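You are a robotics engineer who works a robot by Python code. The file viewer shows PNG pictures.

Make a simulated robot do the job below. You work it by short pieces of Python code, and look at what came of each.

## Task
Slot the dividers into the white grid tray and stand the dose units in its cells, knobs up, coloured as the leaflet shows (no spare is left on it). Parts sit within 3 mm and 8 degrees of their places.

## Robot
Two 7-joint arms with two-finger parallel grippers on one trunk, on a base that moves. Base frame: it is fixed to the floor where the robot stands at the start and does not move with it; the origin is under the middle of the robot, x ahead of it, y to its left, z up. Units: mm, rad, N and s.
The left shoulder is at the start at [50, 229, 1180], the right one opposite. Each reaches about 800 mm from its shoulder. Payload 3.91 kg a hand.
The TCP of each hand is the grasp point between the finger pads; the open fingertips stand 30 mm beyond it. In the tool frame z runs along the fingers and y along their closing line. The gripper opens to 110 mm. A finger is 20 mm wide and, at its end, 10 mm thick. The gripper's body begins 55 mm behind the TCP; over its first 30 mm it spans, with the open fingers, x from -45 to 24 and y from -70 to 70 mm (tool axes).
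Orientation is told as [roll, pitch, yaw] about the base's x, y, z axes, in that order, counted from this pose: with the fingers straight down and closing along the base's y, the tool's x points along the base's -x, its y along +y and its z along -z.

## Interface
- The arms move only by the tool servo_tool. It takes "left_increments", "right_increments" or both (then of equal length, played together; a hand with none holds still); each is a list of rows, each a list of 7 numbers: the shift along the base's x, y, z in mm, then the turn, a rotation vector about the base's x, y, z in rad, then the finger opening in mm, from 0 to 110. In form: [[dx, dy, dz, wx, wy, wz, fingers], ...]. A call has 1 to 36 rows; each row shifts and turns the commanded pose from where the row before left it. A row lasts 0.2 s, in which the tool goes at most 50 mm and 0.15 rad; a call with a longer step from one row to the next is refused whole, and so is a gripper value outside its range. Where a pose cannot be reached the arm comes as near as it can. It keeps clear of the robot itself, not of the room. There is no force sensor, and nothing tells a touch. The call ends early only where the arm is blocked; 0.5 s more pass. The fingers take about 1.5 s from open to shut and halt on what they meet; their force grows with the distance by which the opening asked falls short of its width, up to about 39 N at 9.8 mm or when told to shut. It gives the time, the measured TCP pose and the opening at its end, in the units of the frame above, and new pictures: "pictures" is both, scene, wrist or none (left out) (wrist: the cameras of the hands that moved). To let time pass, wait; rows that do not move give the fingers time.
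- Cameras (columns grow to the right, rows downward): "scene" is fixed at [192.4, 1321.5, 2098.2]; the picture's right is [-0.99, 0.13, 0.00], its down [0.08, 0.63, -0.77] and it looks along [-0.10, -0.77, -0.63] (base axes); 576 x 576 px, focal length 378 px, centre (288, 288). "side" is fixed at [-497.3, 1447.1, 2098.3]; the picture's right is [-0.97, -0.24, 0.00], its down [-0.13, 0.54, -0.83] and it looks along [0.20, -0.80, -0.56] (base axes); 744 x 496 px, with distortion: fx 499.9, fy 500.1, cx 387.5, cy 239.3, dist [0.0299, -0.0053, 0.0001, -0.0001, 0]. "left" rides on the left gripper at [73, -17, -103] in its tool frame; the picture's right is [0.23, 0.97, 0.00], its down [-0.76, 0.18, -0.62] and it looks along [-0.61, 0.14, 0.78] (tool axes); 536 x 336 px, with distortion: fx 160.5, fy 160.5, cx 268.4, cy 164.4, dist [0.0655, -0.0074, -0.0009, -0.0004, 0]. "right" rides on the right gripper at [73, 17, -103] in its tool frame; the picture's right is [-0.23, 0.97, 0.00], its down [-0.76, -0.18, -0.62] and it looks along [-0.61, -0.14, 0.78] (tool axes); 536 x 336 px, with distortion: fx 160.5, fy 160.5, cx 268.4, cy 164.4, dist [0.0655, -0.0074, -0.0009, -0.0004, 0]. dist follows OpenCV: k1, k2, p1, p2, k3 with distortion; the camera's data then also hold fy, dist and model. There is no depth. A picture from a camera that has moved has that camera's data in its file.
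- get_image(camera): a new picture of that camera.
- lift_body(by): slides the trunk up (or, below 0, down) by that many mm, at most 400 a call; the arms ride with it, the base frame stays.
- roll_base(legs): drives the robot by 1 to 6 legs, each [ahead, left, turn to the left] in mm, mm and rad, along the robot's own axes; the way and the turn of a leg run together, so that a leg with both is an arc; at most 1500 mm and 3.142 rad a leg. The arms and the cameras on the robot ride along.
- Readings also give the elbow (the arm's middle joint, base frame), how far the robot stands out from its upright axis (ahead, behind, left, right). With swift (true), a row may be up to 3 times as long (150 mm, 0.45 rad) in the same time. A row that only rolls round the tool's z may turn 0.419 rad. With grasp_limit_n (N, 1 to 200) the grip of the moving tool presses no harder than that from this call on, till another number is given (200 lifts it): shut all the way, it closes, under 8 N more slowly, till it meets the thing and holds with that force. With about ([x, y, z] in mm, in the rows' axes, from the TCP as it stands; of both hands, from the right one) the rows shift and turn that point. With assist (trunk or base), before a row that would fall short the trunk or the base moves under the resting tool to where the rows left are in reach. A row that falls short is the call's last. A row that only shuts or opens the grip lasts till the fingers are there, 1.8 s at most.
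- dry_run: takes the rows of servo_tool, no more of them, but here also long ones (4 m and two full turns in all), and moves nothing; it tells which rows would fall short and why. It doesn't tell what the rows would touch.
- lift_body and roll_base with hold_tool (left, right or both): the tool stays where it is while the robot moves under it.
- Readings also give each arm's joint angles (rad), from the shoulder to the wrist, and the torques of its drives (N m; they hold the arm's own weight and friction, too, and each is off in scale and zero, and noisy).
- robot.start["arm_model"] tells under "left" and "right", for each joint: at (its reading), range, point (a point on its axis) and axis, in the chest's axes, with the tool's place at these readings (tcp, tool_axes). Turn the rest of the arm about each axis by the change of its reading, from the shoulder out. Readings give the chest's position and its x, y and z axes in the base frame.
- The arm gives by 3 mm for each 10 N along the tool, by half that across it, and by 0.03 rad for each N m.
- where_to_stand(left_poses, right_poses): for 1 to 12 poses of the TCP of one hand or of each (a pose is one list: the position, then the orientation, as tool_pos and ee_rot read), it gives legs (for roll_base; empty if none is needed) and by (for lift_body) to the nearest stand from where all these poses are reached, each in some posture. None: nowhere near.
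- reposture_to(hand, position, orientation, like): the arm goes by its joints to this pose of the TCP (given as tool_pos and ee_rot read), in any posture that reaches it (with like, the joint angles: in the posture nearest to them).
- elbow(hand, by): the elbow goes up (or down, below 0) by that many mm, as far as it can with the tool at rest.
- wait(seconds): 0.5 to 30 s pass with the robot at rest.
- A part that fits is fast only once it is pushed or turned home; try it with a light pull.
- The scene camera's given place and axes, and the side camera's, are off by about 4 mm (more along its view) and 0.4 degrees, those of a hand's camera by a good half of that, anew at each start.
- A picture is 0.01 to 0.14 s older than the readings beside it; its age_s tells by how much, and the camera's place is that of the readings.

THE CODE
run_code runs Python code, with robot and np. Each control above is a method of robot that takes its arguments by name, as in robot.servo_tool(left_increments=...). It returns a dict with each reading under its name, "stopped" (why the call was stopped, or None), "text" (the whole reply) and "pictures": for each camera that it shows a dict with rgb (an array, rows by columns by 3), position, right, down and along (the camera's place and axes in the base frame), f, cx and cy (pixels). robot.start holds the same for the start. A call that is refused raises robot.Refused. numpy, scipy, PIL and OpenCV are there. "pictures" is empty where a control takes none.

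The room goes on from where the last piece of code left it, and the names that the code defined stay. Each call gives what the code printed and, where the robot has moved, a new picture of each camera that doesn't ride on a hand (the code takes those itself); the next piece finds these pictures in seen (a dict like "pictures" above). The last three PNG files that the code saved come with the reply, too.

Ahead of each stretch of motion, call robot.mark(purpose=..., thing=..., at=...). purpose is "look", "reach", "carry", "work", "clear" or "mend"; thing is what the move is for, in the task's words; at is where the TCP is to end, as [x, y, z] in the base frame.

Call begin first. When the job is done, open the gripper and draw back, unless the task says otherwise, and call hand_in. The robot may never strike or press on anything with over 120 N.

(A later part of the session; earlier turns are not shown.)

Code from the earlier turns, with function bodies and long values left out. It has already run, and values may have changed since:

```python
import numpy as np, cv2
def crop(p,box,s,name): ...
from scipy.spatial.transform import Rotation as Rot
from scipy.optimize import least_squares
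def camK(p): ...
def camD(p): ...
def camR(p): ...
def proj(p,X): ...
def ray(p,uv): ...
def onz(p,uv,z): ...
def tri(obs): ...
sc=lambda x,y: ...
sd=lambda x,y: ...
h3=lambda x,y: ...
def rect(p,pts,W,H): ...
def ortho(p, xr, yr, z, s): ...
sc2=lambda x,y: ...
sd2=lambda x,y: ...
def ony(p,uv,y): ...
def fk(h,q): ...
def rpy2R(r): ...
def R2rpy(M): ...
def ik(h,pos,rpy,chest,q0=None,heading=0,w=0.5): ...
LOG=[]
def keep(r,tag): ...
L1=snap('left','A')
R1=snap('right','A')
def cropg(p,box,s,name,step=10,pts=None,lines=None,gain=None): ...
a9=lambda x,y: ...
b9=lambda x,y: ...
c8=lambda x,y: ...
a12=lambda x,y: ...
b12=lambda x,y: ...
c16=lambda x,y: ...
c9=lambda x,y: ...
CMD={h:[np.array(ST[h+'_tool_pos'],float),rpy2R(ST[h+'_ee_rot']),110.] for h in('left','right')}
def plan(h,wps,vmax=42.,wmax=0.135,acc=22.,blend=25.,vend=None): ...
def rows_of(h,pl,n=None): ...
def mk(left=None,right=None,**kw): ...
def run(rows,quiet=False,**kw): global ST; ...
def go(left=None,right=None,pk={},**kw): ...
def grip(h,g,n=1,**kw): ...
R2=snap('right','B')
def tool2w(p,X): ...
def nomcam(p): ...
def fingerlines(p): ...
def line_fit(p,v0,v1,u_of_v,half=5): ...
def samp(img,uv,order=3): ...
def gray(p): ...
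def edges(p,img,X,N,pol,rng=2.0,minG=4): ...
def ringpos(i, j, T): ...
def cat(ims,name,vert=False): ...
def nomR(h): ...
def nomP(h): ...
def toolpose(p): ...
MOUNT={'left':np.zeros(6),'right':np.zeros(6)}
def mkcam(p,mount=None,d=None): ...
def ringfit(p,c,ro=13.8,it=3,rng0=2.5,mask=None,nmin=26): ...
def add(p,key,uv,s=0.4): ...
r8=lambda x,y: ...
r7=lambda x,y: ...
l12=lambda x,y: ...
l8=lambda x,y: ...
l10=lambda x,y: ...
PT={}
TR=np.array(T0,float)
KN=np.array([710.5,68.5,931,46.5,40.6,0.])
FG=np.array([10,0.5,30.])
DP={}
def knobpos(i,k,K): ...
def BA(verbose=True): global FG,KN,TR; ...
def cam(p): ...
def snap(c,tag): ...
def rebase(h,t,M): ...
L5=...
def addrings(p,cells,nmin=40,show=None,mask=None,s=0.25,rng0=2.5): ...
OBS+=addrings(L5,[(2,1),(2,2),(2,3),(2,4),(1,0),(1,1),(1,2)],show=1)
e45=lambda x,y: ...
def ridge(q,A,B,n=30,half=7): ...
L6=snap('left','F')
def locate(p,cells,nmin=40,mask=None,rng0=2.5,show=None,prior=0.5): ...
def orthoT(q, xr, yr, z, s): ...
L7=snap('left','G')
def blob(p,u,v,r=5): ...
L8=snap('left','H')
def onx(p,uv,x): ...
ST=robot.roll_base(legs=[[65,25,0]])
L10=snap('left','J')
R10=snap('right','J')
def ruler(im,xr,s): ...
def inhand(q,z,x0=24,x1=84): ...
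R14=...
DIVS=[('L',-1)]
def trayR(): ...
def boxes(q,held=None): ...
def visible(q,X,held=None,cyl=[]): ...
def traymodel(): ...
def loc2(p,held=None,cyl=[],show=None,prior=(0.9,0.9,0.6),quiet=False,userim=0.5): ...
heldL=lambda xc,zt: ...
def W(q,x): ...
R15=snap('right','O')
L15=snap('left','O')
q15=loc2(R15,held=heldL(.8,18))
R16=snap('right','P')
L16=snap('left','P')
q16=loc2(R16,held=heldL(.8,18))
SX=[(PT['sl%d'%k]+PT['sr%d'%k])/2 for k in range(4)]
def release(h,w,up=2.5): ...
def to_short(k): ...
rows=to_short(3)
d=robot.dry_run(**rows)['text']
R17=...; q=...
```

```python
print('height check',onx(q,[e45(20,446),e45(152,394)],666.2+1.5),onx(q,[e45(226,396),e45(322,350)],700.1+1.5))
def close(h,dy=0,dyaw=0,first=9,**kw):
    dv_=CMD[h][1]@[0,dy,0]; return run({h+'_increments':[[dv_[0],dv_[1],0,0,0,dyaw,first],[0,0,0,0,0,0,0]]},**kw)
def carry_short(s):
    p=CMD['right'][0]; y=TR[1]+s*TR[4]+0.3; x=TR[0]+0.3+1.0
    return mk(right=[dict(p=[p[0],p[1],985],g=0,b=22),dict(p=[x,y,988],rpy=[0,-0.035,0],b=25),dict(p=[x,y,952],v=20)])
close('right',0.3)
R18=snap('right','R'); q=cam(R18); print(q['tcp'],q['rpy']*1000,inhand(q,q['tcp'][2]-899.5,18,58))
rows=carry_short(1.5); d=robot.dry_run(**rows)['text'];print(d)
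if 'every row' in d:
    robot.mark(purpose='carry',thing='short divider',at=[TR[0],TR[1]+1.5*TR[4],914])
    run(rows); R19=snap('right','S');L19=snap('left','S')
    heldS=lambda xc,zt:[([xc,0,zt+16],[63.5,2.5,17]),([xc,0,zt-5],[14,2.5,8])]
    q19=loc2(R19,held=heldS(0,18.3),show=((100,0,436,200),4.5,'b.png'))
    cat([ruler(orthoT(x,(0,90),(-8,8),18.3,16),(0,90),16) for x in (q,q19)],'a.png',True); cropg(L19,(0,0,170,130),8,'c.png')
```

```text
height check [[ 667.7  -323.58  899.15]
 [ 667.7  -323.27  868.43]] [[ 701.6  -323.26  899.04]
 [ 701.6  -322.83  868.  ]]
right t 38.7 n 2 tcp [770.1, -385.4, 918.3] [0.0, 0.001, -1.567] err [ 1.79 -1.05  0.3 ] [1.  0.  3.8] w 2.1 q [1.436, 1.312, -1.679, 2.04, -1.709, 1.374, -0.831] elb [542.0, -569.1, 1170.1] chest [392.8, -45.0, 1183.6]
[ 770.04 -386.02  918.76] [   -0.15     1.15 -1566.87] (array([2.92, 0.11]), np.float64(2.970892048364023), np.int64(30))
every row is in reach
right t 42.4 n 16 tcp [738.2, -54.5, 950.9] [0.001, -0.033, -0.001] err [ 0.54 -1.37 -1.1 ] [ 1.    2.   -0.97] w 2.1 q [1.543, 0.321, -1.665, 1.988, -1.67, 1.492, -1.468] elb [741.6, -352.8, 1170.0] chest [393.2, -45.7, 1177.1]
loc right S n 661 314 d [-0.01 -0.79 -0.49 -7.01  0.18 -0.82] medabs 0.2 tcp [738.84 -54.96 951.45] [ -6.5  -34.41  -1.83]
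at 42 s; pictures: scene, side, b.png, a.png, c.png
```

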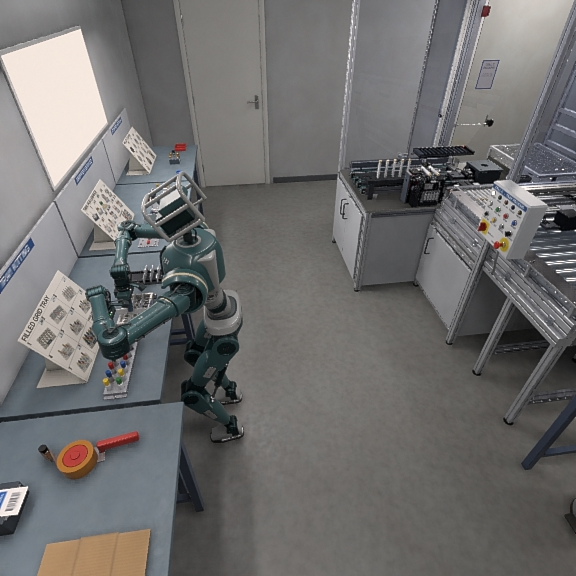

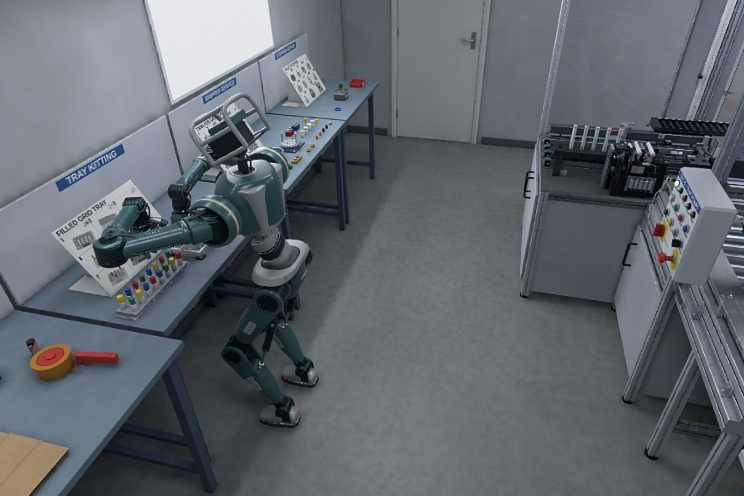

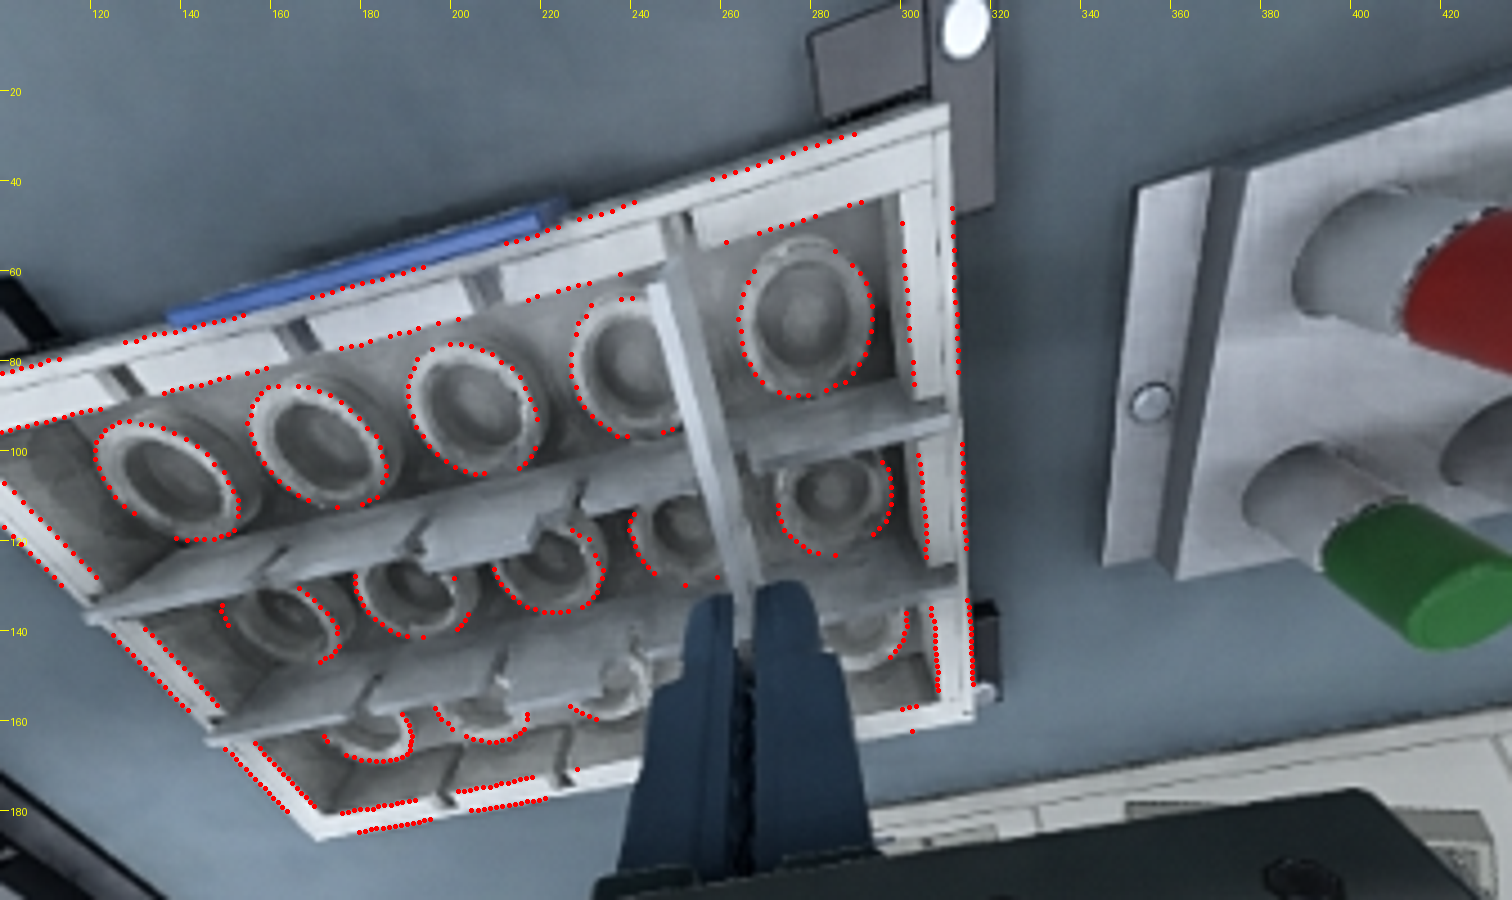

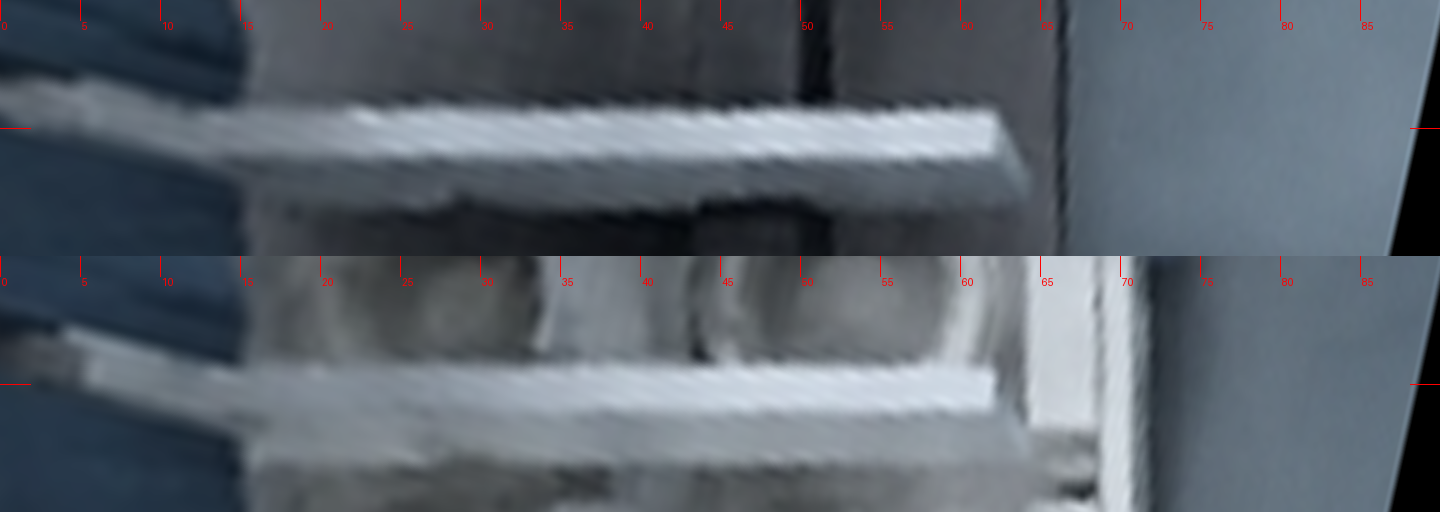

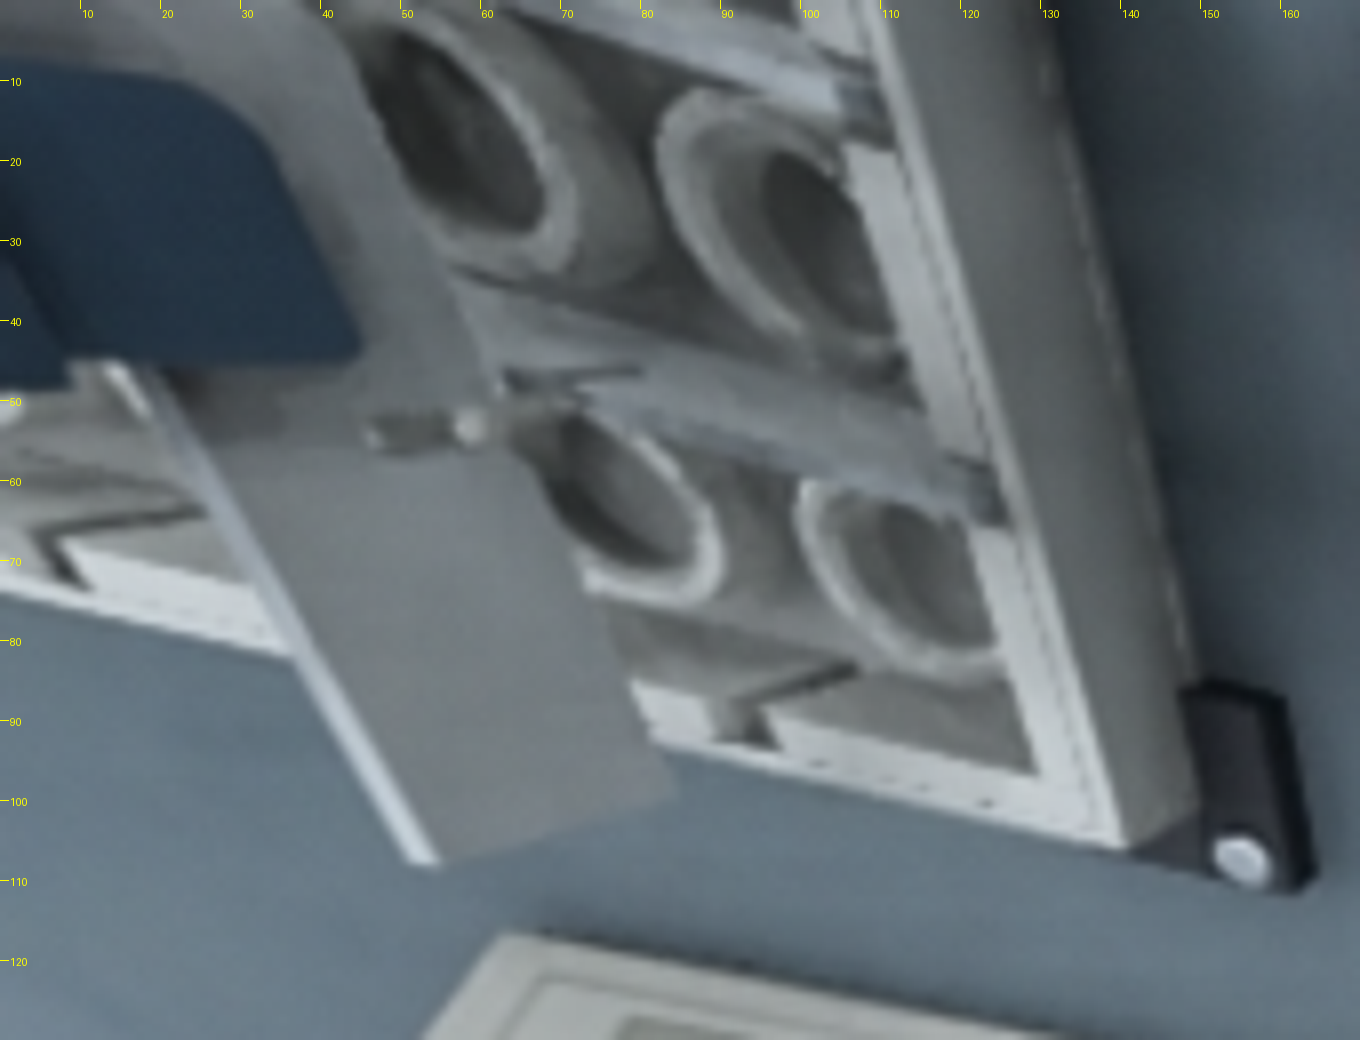

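```python
import time
DENSE={}
saveD=list(DIVS)
for p,dv,held in [(L1,[],None),(R1,[],None),(R2,[],None),(L5,[],heldL(-.8,19.5)),(L6,[],heldL(-.8,19.5)),(L7,[],heldL(-.8,19.5)),(L8,[],heldL(-.8,19.5)),(L10,[('L',-1)],None),(R10,[('L',-1)],None),(R14,[('L',-1)],heldL(.8,18)),(R15,[('L',-1)],heldL(.8,18)),(R16,[('L',-1)],heldL(.8,18)),(R19,saveD,heldS(0,18.3))]:
    DIVS[:]=dv; q=loc2(p,held=held); Xs,Ns,Ks,a,e=q['res']; m=np.abs(e)<1.0
    DENSE[p['id']]=(Xs[m],Ns[m],Ks[m],a[m])
DIVS[:]=saveD
def prep(i):
    Xs,Ns,Ks,a=DENSE[i]; A=trayR(); Lc=(Xs-[TR[0],TR[1],0])@A; Nl=Ns@A
    cell=np.round((Lc[:,:2]-13.75*Nl[:,:2])/TR[4])
    q=cam(LOG[i]); Tn=np.cross(Ns,[0,0,1.]); t2=proj(q,Xs+.1*Tn)-proj(q,Xs); t2/=np.linalg.norm(t2,axis=1)[:,None]; n2=np.c_[-t2[:,1],t2[:,0]]
    n2*=np.sign(((proj(q,Xs+.1*Ns)-proj(q,Xs))*n2).sum(1))[:,None]
    return dict(L=Lc,N=Nl,K=Ks,a=a,cell=cell,n2=n2,pol=np.where((Ks==1)|(Ks==3),1,-1))
DN={i:prep(i) for i in DENSE}
def dpts(D,G,sh):
    cx,cy,z,a,pt,ro,rz,hx,hy,rw=G; L=D['L'].copy(); K=D['K']; N=D['N']
    m=K==0; L[m,:2]=D['cell'][m]*pt+ro*N[m,:2]; L[m,2]=z; L[~m,2]=rz
    for k,ax,v in((1,0,hx),(2,0,hx+rw),(3,1,hy),(4,1,hy+rw)): m=K==k; L[m,ax]=np.sign(N[m,ax])*v
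    return L@Rot.from_euler('z',(a+sh[2])*1e-3).as_matrix().T+[cx+sh[0],cy+sh[1],0]
POBS=[o for o in OBS if isinstance(o[1],str) or o[1][0]!='ring']
def add2(p,key,uv,s=0.4): POBS.append((p,key,np.array(uv,float),s))
add2(R10,'scr_fr',blob(R10,326.8,65.5,4));add2(R10,'rs_far',blob(R10,229.8,119.3,4));add2(R17,'rs_far',blob(R17,355.5,110.3,7));add2(R19,'scr_nl',e45(966,26),.7)
add2(L10,'scr_fl',blob(L10,155,107.4,5));add2(L1,'scr_fl',b9(1273,964));add2(R19,'scr_fl',e45(985,692),.7)
for n,uv in(('sl0',(8,451)),('sl1',(217,401)),('sl2',(430,347)),('sl3',(657,285))): add2(R17,n,e45(*uv),.6)
GEO=np.r_[TR[0],TR[1],TR[2],0,TR[4],13.75,891,56.4,94.3,9.0]; INTR=np.zeros(5); SH={}
def BA2():
    global GEO,KN,FG,INTR
    pics=sorted({o[0]['id'] for o in POBS}|set(DN)); keys=sorted({o[1] for o in POBS if isinstance(o[1],str)})
    for k in keys:
        if k not in PT: PT[k]=tri([(cam(o[0]),o[2]) for o in POBS if o[1]==k])[0]
    x0=np.r_[MOUNT['left'],MOUNT['right'],GEO,KN,FG,INTR,np.concatenate([np.r_[np.zeros(6),SH.get(i,np.zeros(3))] for i in pics]),np.concatenate([PT[k] for k in keys])]
    n0=36;n1=n0+9*len(pics); by={i:[o for o in POBS if o[0]['id']==i] for i in pics}; ki={k:n for n,k in enumerate(keys)}
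    def f(x,det=False):
        res=[x[0:3]/2.3,x[3:6]/4.5,x[6:9]/2.3,x[9:12]/4.5,(x[28:31]-[10,0,30])/[.4,.7,.4],x[31:36]/[.4,.4,.15,.3,.3]]; out=[]
        for n,i in enumerate(pics):
            p=LOG[i]; d=x[n0+9*n:n0+9*n+6]; sh=x[n0+9*n+6:n0+9*n+9]; lf=p['cam']=='left'; q=mkcam(p,x[0:6] if lf else x[6:12],d)
            q['cx']=268.4+x[31];q['cy']=164.4+x[32];q['f']=q['fy']=160.5+x[33]
            res+=[d[:3]/.5,d[3:]/.7,sh/(np.array([.5,.5,2]) if i>L5['id']+1 else 1e-2)]; X=[]; e=np.zeros((0,2)); ed=np.zeros(0)
            for o in by[i]:
                k=o[1]
                if isinstance(k,str): X.append(x[n1+3*ki[k]:n1+3*ki[k]+3])
                elif k[0]=='knob': X.append(knobpos(k[1],k[2],x[22:28]))
                elif k[0]=='fin': X.append(q['tcp']+q['M']@[k[1]*x[28],k[2]*(p['w']/2+x[29]),x[30]])
            if X: e=proj(q,X)-np.array([o[2] for o in by[i]]); res.append((e/np.array([o[3] for o in by[i]])[:,None]).ravel())
            if i in DN:
                D=DN[i]; ed=((proj(q,dpts(D,x[12:22],sh))-D['a'])*D['n2']).sum(1)-D['pol']*x[34 if lf else 35]; res.append(ed/0.9)
            out.append((e,ed))
        return out if det else np.concatenate(res)
    r=least_squares(f,x0,loss='soft_l1',f_scale=1.5,x_scale='jac',max_nfev=12); x=r.x
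    sd_=np.sqrt(np.diag(np.linalg.inv(r.jac.T@r.jac)))
    print('mount',x[:6],x[6:12],'sd',sd_[:12]);print('geo',x[12:22],'sd',sd_[12:22],'knobs',x[22:28],'fing',x[28:31],'intr',x[31:36])
    for n,(i,(e,ed)) in enumerate(zip(pics,f(x,True))): print(i,LOG[i]['cam'],LOG[i]['tag'],x[n0+9*n:n0+9*n+9],'rms',np.sqrt((e**2).mean()).round(2) if len(e) else '-',np.sqrt((ed**2).mean()).round(2) if len(ed) else '-',[(o[1],ee.round(1)) for o,ee in zip(by[i],e) if np.abs(ee).max()>2.5*o[3]])
    return x,pics,keys,n0,n1
t0=time.time(); SOL=BA2(); print(time.time()-t0)
```

```text
loc left A n 1009 594 d [ 0.81 -0.08 -0.2  -0.01  0.04 -0.16] medabs 0.18 tcp [ 708.12  100.26 1191.46] [-0.58 -0.19  0.26]
loc right A n 1023 599 d [ 0.07 -0.29 -0.99  0.01  0.12  0.1 ] medabs 0.1 tcp [ 723.61 -199.62 1161.39] [-0.35 -0.61 -0.2 ]
loc right B n 545 351 d [ 0.4   0.55 -0.5  -0.05  0.01  0.34] medabs 0.17 tcp [ 764.62 -334.44 1038.92] [-0.13 -0.49 -0.61]
loc left E n 534 363 d [-0.58  0.06  0.56  0.    0.04 -0.56] medabs 0.1 tcp [ 715.37 -109.08  952.4 ] [   1.29    0.57 1565.76]
loc left F n 502 343 d [-0.49 -0.27  1.26 -0.05  0.04 -0.58] medabs 0.1 tcp [ 717.83 -109.68  940.02] [   0.39  -14.89 1573.17]
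loc left G n 500 339 d [-1.35 -0.41  0.97 -0.07  0.03 -1.38] medabs 0.1 tcp [ 718.14 -110.5   935.24] [   3.81    0.43 1572.47]
loc left H n 463 318 d [ 0.17 -0.2   1.76 -0.06  0.05 -1.79] medabs 0.1 tcp [ 717.22 -110.54  915.53] [   2.84    0.33 1571.83]
loc left J n 302 171 d [ 0.32 -1.97 -0.11  0.26 -0.05 -0.21] medabs 0.22 tcp [762.18 148.1  999.95] [ 0.58 -0.31  5.4 ]
loc right J n 217 82 d [-0.13  0.58 -0.04 -0.01 -0.01 -0.17] medabs 0.18 tcp [ 827.37 -309.65 1038.6 ] [-0.66 -0.94 -0.1 ]
loc right N n 539 300 d [ 0.    0.47  0.27  0.05 -0.01 -0.37] medabs 0.19 tcp [ 755.   -112.96  947.75] [    0.14   -23.86 -1570.06]
loc right O n 506 284 d [-0.78 -0.9   0.33 -0.03 -0.03 -0.84] medabs 0.2 tcp [ 755.85 -110.17  933.18] [   -3.29    -7.49 -1567.48]
loc right P n 467 277 d [-0.33  0.44  1.75 -0.02  0.04  0.07] medabs 0.2 tcp [ 755.48 -111.06  914.44] [    4.72    -0.58 -1567.59]
loc right S n 661 314 d [-0.01 -0.8  -0.48 -6.94  0.18 -0.81] medabs 0.19 tcp [738.84 -54.97 951.46] [ -6.44 -34.41  -1.82]
mount [-3.01  0.86  2.78 -0.14 -3.19 -0.81] [-0.35  0.44  2.89 -2.59 -0.56  1.87] sd [0.28 0.21 0.63 0.95 1.29 0.87 0.28 0.22 0.63 0.88 1.24 0.93]
geo [ 736.41 -110.22  875.36    0.45   37.87   13.67  890.23   56.9    94.8     8.66] sd [0.21 0.21 0.65 0.92 0.05 0.03 0.65 0.08 0.11 0.07] knobs [713.39  69.24 931.88  46.14  39.8   -0.19] fing [ 9.73  0.7  29.61] intr [ 0.05  0.06 -0.03  0.13  0.1 ]
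0 left start [-0.08 -0.17 -0.37  0.    0.25  0.05 -0.   -0.   -0.  ] rms 0.19 - []
1 right start [ 0.08  0.03  0.21  0.21 -0.14  0.01  0.   -0.    0.  ] rms 0.26 - []
2 left A [ 0.51  0.12 -0.13  0.17 -0.44  0.36 -0.   -0.    0.  ] rms 0.2 0.2 []
3 right A [-0.02 -0.3  -0.3  -0.15  0.21 -0.12  0.    0.   -0.  ] rms 0.32 0.22 []
4 left B [ 0.15  0.18 -0.79 -0.   -0.01  0.03  0.   -0.    0.  ] rms 0.38 - []
5 right B [ 0.33  0.24 -0.25 -0.05 -0.09  0.39 -0.   -0.   -0.  ] rms 0.1 0.25 []
8 left E [-0.49  0.15  0.07  0.05  0.11 -0.12  0.   -0.    0.  ] rms 0.24 0.19 []
10 left F [-0.2  -0.08  0.68 -0.09  0.03 -0.02  0.2   0.08  0.14] rms - 0.2 []
12 left G [-0.63 -0.16  0.43 -0.07  0.08 -0.12  0.63  0.16  0.93] rms - 0.21 []
14 left H [ 0.12 -0.05  1.16 -0.06  0.02 -0.11 -0.12  0.05  0.93] rms - 0.21 []
17 left J [ 0.09 -0.58  0.1  -0.13 -0.07 -0.04 -0.02  0.53  0.77] rms 0.09 0.23 []
18 right J [ 0.02  0.27  0.16  0.15 -0.01 -0.09  0.   -0.16  0.93] rms 0.13 0.21 []
22 right N [ 0.09  0.24  0.08  0.06  0.   -0.06 -0.09 -0.24  0.41] rms - 0.25 []
24 right O [-0.3  -0.43  0.11 -0.15 -0.04 -0.07  0.3   0.43  0.63] rms - 0.24 []
26 right P [-0.08  0.21  1.39 -0.05  0.09  0.04  0.08 -0.21 -0.44] rms - 0.25 []
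28 right Q [ 0.37  1.08 -0.38 -0.06 -0.07 -0.2   0.   -0.    0.  ] rms 0.28 - []
30 right S [-0.04 -0.68 -0.07 -0.39 -0.09 -0.04  0.17  0.44 -0.16] rms 0.34 0.25 []
78.32573652267456
at 42 s; pictures: none, as the robot has not moved
```

```python
x,pics,keys,n0,n1=SOL
MOUNT['left']=x[:6].copy();MOUNT['right']=x[6:12].copy();GEO=x[12:22].copy();KN=x[22:28].copy()
for n,k in enumerate(keys): PT[k]=x[n1+3*n:n1+3*n+3].copy()
for n,i in enumerate(pics): DP[i]=x[n0+9*n:n0+9*n+6].copy()
TR=np.array([GEO[0]+.1,GEO[1]+.2,GEO[2],0.0006,GEO[4]]); RIMZ=GEO[6];HX=GEO[7];HY=GEO[8]
def traymodel():
    th=np.linspace(0,2*np.pi,40,endpoint=False); D=np.c_[np.cos(th),np.sin(th),0*th]; X=[];N=[];Pl=[];K=[]; A=trayR(); c=np.array([TR[0],TR[1],0])
    for i in range(3):
        for j in range(5): X.append(ringpos(i,j,TR)+13.77*D);N.append(D);Pl+=[-1]*40;K+=[0]*40
    for s in(-1,1):
        ys=np.arange(-90,90.1,2.); ys=ys[np.abs((ys/TR[4]+0.5+.5)%1-.5)*TR[4]>6.5]; xs=np.arange(-52,52.1,2.); xs=xs[np.abs(np.abs(xs)-TR[4]/2)>6.5]
        for off,pol in((-0.1,1),(8.76,-1)):
            X.append(c+np.c_[np.full(len(ys),s*(HX+off)),ys,np.full(len(ys),RIMZ)]@A.T);N.append(np.tile(A@[s,0,0],(len(ys),1)));Pl+=[pol]*len(ys);K+=[1 if pol>0 else 2]*len(ys)
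            X.append(c+np.c_[xs,np.full(len(xs),s*(HY+off)),np.full(len(xs),RIMZ)]@A.T);N.append(np.tile(A@[0,s,0],(len(xs),1)));Pl+=[pol]*len(xs);K+=[3 if pol>0 else 4]*len(xs)
    return np.vstack(X),np.vstack(N),np.array(Pl),np.array(K)
q19=loc2(R19,held=heldS(0,18.3))
SX=[(PT['sl%d'%k]+PT['sr%d'%k])/2 for k in range(4)]; print(np.array(SX),[round(np.linalg.norm(PT['sl%d'%k]-PT['sr%d'%k]),1) for k in range(4)])
def endx(q,zt):
    X=np.array([W(q,[62.2,y,zt]) for y in(-0.5,0,0.3,0.6,1.0)]); N=np.tile(q['M']@[1,0,0.],(5,1)); a,_,g,ok=edges(q,q['g'],X,N,-1,rng=4.5)
    d=ray(q,a); o=(q['position']-q['tcp'])@q['M']; dl=d@q['M']; t=(zt-o[2])/dl[:,2]; return np.median(o[0]+t*dl[:,0])
ex=endx(q19,18.8); print('end',ex,endx(cam(R18),18.8))
print('near bottom',W(q19,[ex-.1,0.3,50.5]),'far bottom',W(q19,[ex-124.4,-0.1,50.5]),'slot y',TR[1]+1.5*TR[4],'ends',TR[0]-62.7,TR[0]+62.7)
ql=loc2(L19); print('far end by left cam',onz(ql,l8(426,866),W(q19,[ex-124.4,0,18.8])[2]),W(q19,[ex-124.4,0,18.8]),ony(ql,[l8(440,866),l8(680,795)],W(q19,[-62,1.5,30])[1]))
```

```text
loc right S n 664 317 d [-0.2  -0.97 -0.15 -0.29  0.03  0.18] medabs 0.13 tcp [738.65 -55.14 951.79] [  0.22 -34.56  -1.06]
[[ 666.23 -384.48  899.66]
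 [ 700.2  -384.59  899.12]
 [ 733.92 -384.03  899.66]
 [ 768.   -384.27  899.21]] [np.float64(123.9), np.float64(124.6), np.float64(124.0), np.float64(124.4)]
end 62.049592421058136 62.45018484355205
near bottom [678.48 -54.77 899.18] far bottom [802.71 -55.3  903.48] slot y -53.22133769793713 ends 673.8113100611807 799.2113100611808
loc left S n 186 80 d [-0.26 -0.5  -0.82  0.02  0.04 -0.05] medabs 0.16 tcp [ 761.52  148.78 1000.33] [ 0.43 -1.46  5.55]
far end by left cam [[801.59 -54.7  935.16]] [801.61 -55.2  935.16] [[801.47 -53.7  934.71]
 [802.51 -53.7  903.07]]
at 42 s; pictures: none, as the robot has not moved
```

```python
def insert_short(s,q,ex,zt,pitch0,tag):
    zb=zt+31.7; nb=W(q,[ex-.1,0.25,zb]); fb=W(q,[ex-124.4,-0.05,zb]); sy=TR[1]+s*TR[4]
    dy=sy-(nb[1]+fb[1])/2; dyaw=TR[3]-(fb[1]-nb[1])/124.; dx=(TR[0]-62.7+2.0)-nb[0]; dz=(RIMZ-2.5)-nb[2]; dp=pitch0-q['rpy'][1]
    print('dx,dy,dz,dyaw,dp',np.array([dx,dy,dz,dyaw*1e3,dp*1e3]))
    robot.mark(purpose='carry',thing='short divider',at=[TR[0],sy,914])
    rows=[[dx*.6,dy*.7,-2,0,0,dyaw,0],[dx*.4,dy*.3,-2,0,0,0,0],[0,0,(dz+4)/2,0,0,0,0],[0,0,(dz+4)/2,0,0,0,0],[-2.2,0,0,0,0,0,0],[zb*dp/2,0,-2.6,0,dp/2,0,0],[zb*dp/2+.4,0,-3,0,dp/2,0,0],[0,0,-2,0,0,0,0]]
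    run({'right_increments':[[float(v) for v in r] for r in rows]})
    p=snap('right',tag); q2=loc2(p,held=heldS(0,zt)); ex2=endx(q2,zt); nb=W(q2,[ex2,0.25,zb]); fb=W(q2,[ex2-124.3,-0.05,zb]); print('end',ex2,'near',nb,'far',fb,'ty',sy)
    if max(nb[2],fb[2])>RIMZ-4 or abs(ex2-ex)>0.6: print('NOT IN'); return False
    dz=(863.5+zb)-q2['tcp'][2]-2.2; ddx=np.clip(TR[0]-(nb[0]+fb[0])/2,-.6,.6); ddy=np.clip(sy-(nb[1]+fb[1])/2,-.6,.6)
    run({'right_increments':[[float(ddx),float(ddy),-3,0,0,0,0]]+[[0,0,float((dz+3)*f),0,0,0,0] for f in(.28,.32,.25,.15)]})
    p=snap('right',tag+'2'); q3=loc2(p,held=heldS(0,zt)); ex3=endx(q3,zt); nb=W(q3,[ex3,0.25,zb]); fb=W(q3,[ex3-124.3,-0.05,zb]); print('end',ex3,'near',nb,'far',fb,ST['right_joint torques'])
    cropg(p,(100,0,436,200),4.5,'b.png',step=20)
    return max(nb[2],fb[2])<865.5
print(insert_short(1.5,q19,62.2,18.8,0.001,'T'))
cropg(snap('left','T'),(0,0,170,130),8,'c.png')
```

```text
dx,dy,dz,dyaw,dp [ -2.52   1.81 -11.44   4.08  35.56]
right t 44.3 n 8 tcp [736.5, -53.0, 933.3] [0.002, 0.0, 0.005] err [ 1.37 -1.68  0.34] [ 1.86 -0.55  0.92] w 2.1 q [1.504, 0.316, -1.686, 1.963, -1.682, 1.466, -1.491] elb [741.8, -350.3, 1157.0] chest [393.3, -45.7, 1177.1]
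loc right T n 609 288 d [-0.44 -0.23  0.36 -0.06  0.02  1.  ] medabs 0.11 tcp [735.99 -53.16 933.57] [ 2.27 -0.72  6.51]
end 62.04952635720394 near [673.97 -53.2  883.03] far [798.27 -52.69 883.11] ty -53.22133769793713
right t 45.5 n 5 tcp [737.6, -51.7, 914.9] [0.006, 0.002, 0.004] err [ 2.08 -0.11  3.71] [ 5.85  1.47 -0.08] w 2.1 q [1.473, 0.312, -1.714, 1.944, -1.721, 1.44, -1.497] elb [743.5, -348.8, 1144.7] chest [392.8, -45.7, 1177.3]
loc right T2 n 567 293 d [-0.38 -0.51  0.62 -0.17 -0.04  2.24] medabs 0.13 tcp [736.97 -53.23 915.46] [5.11 1.55 6.59]
end 62.09967637002355 near [674.79 -53.13 865.06] far [799.09 -52.61 864.87] [9.12, 0.63, 2.7, 0.46, -0.38, -0.07, -0.03]
True
at 46 s; pictures: scene, side, b.png, c.png
```

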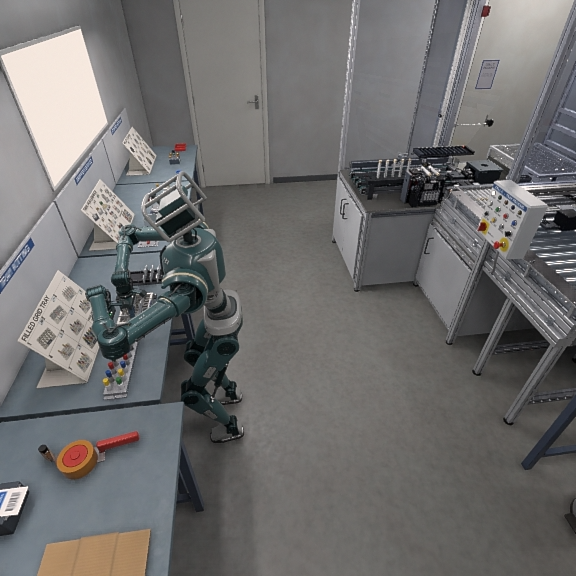

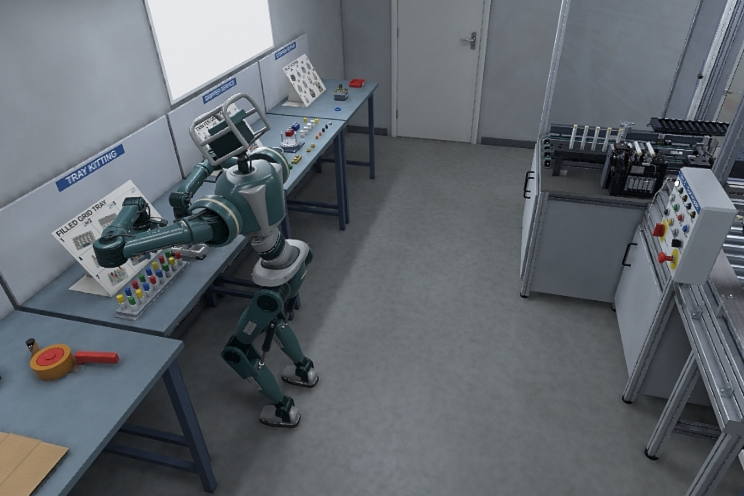

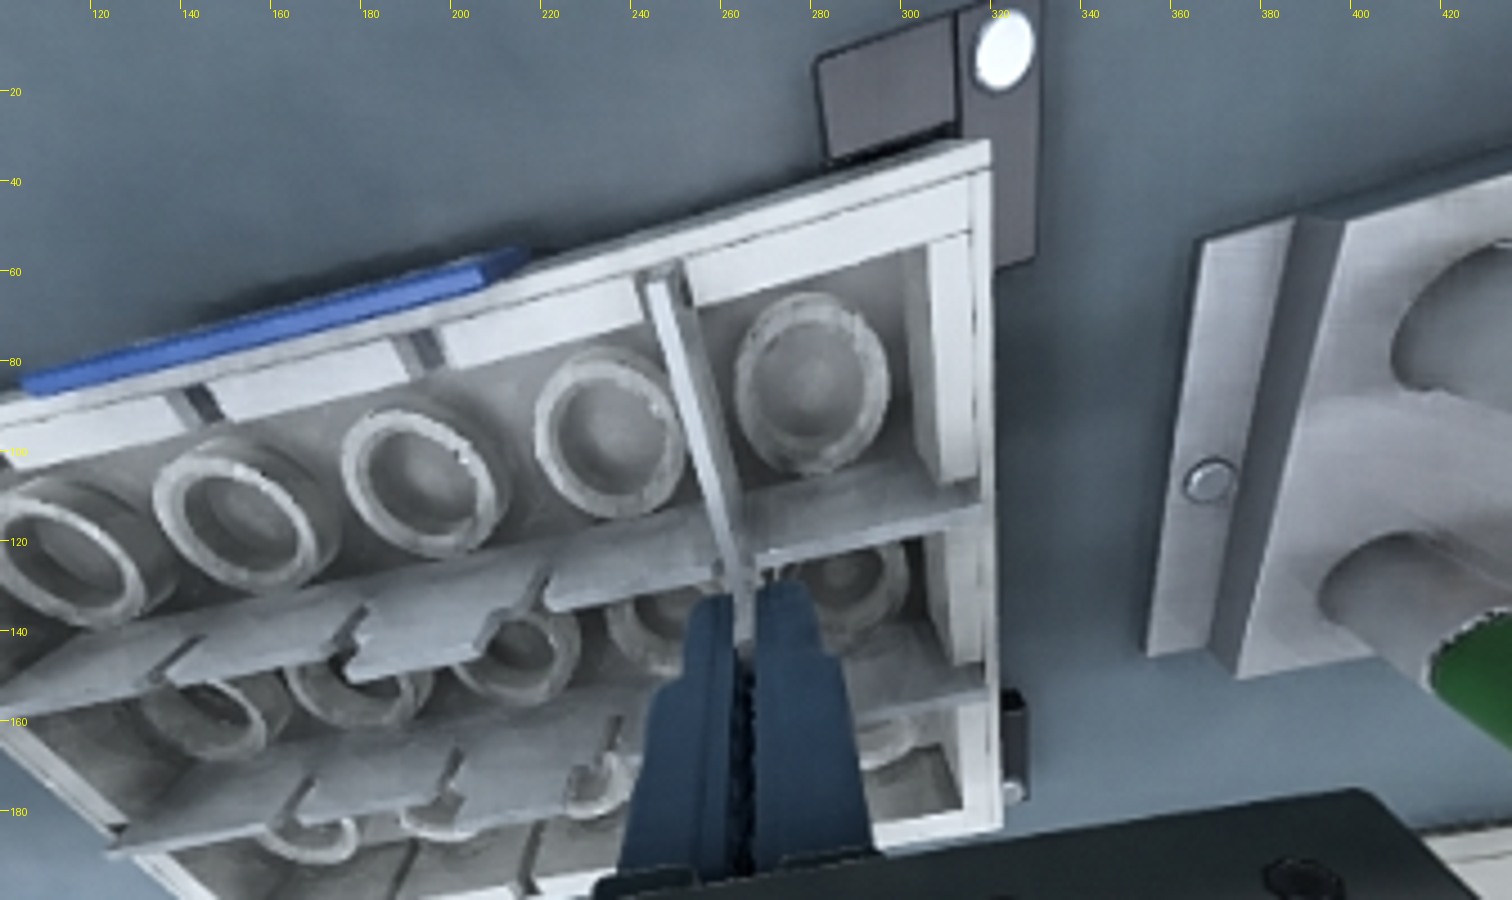

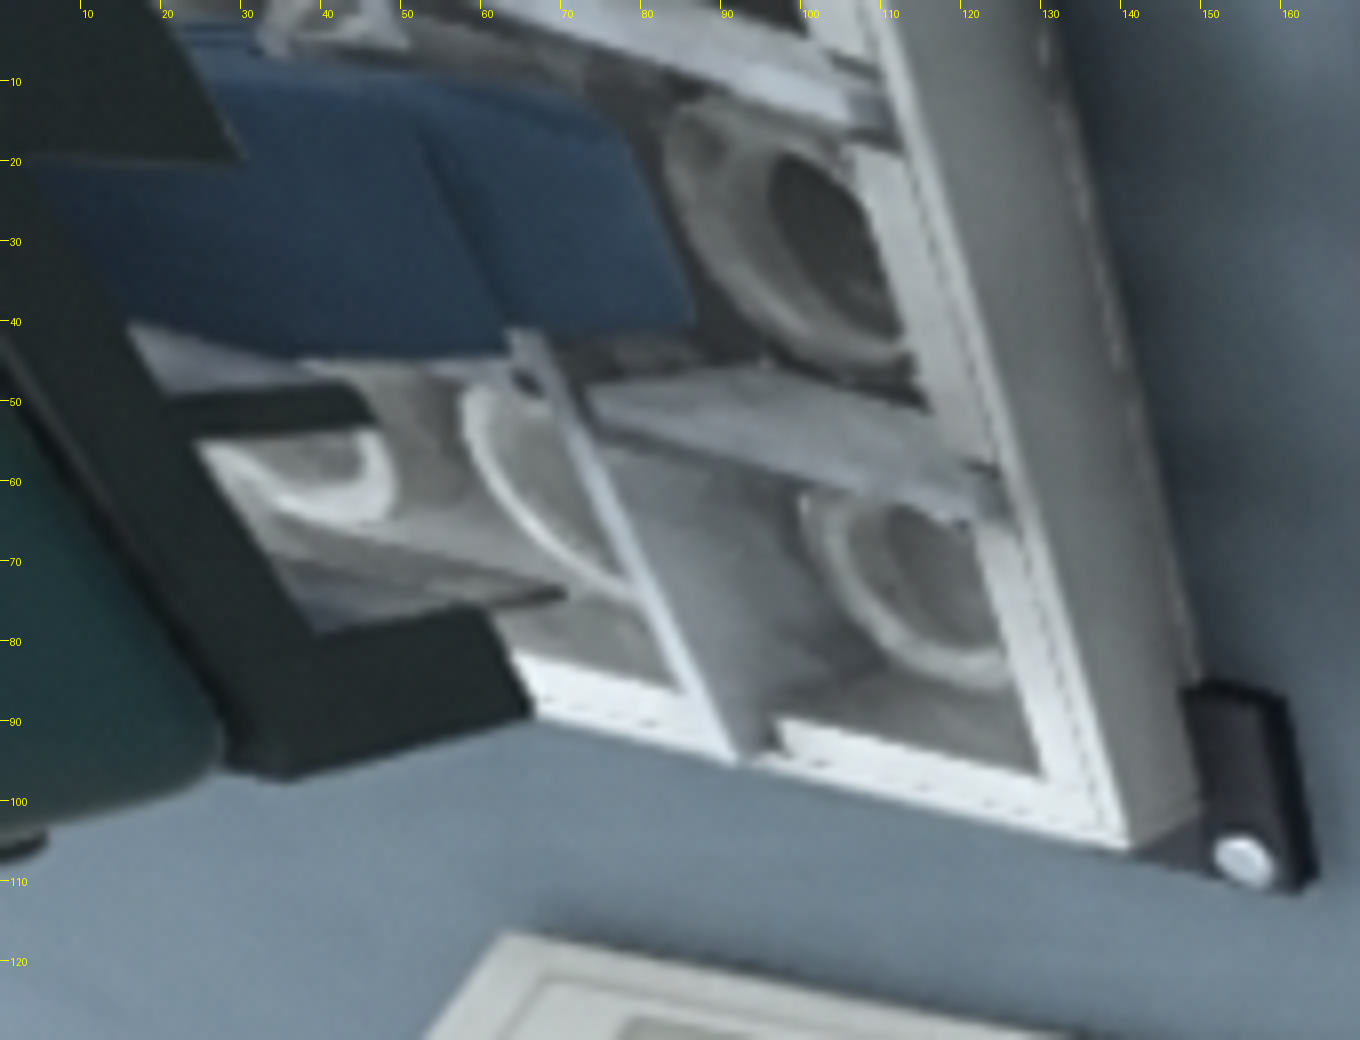

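```python
DIVS.append(('S',1.5))
def fetch_short(k,s,tag):
    p=CMD['right'][0]
    robot.mark(purpose='clear',thing='short divider',at=[p[0],p[1],965]); release('right',14)
    rows=to_short(k); d=robot.dry_run(**rows)['text']
    if 'every row' not in d: print(d); return None
    robot.mark(purpose='reach',thing='short divider',at=[SX[k][0],SX[k][1],918]); run(rows)
    if ST['stopped']: return None
    pa=snap('right',tag+'a'); q=cam(pa); ih=inhand(q,q['tcp'][2]-899.5,18,58); print(q['tcp'],q['rpy']*1000,ih)
    cropg(pa,(100,0,436,200),4.5,'a.png',step=20)
    if ih[2]<20 or abs(ih[0][1])>2.5: return None
    close('right',float(ih[0][1]-0.1)*0.7)
    pb=snap('right',tag+'b'); qb=cam(pb); zt=(q['tcp'][2]+qb['tcp'][2])/2-899.4
    if not 1<ST['right_grip_width']<3.5: return None
    rows=carry_short(s); d=robot.dry_run(**rows)['text']
    if 'every row' not in d: print(d); return None
    robot.mark(purpose='carry',thing='short divider',at=[TR[0],TR[1]+s*TR[4],914]); run(rows)
    pc=snap('right',tag+'c'); qc=loc2(pc,held=heldS(0,zt),show=((100,0,436,200),4.5,'b.png')); ex=endx(qc,zt); print('zt',zt,'end',ex,endx(qb,zt),'pitch0',qb['rpy'][1])
    return qc,ex+.1,zt,qb['rpy'][1]
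def carry_short(s):
    p=CMD['right'][0]; y=TR[1]+s*TR[4]+0.8; x=TR[0]-1.0
    return mk(right=[dict(p=[p[0],p[1],985],g=0,b=22),dict(p=[x,y,988],rpy=[0,-0.035,0],b=25),dict(p=[x,y,952],v=20)])
F=fetch_short(2,0.5,'U')
```

```text
right t 50.4 n 17 tcp [736.0, -386.2, 916.5] [0.002, -0.001, -1.571] err [ 2.08 -2.17 -1.5 ] [-1.  -2.  -0.2] w 16.8 q [1.419, 1.408, -1.662, 2.168, -1.731, 1.384, -0.794] elb [511.7, -579.1, 1167.0] chest [393.2, -45.6, 1177.1]
[ 735.89 -387.06  916.98] [    1.16    -1.17 -1571.37] (array([-1.64, -0.87]), np.float64(2.9262643686457963), np.int64(30))
right t 51.2 n 2 tcp [734.5, -385.7, 918.8] [0.002, -0.002, -1.571] err [ 1.27 -1.67  0.8 ] [-2.  -2.  -0.2] w 2.3 q [1.421, 1.412, -1.662, 2.171, -1.73, 1.388, -0.794] elb [509.8, -575.0, 1165.9] chest [393.2, -45.6, 1177.1]
right t 54.7 n 16 tcp [737.4, -92.0, 954.6] [-0.001, -0.03, -0.002] err [ 1.89 -1.71  2.6 ] [-0.99  5.   -2.03] w 2.0 q [1.557, 0.449, -1.655, 2.082, -1.658, 1.499, -1.501] elb [729.6, -390.8, 1165.5] chest [392.2, -44.3, 1172.8]
loc right Uc n 672 323 d [-0.5  -0.13  0.19 -0.09  0.01 -0.03] medabs 0.14 tcp [736.23 -92.29 953.66] [ -0.55 -31.33  -2.31]
zt 18.36478876856927 end 63.093427218142196 63.291677166302996 pitch0 -0.001901812687813642
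at 55 s; pictures: scene, side, a.png, b.png
```

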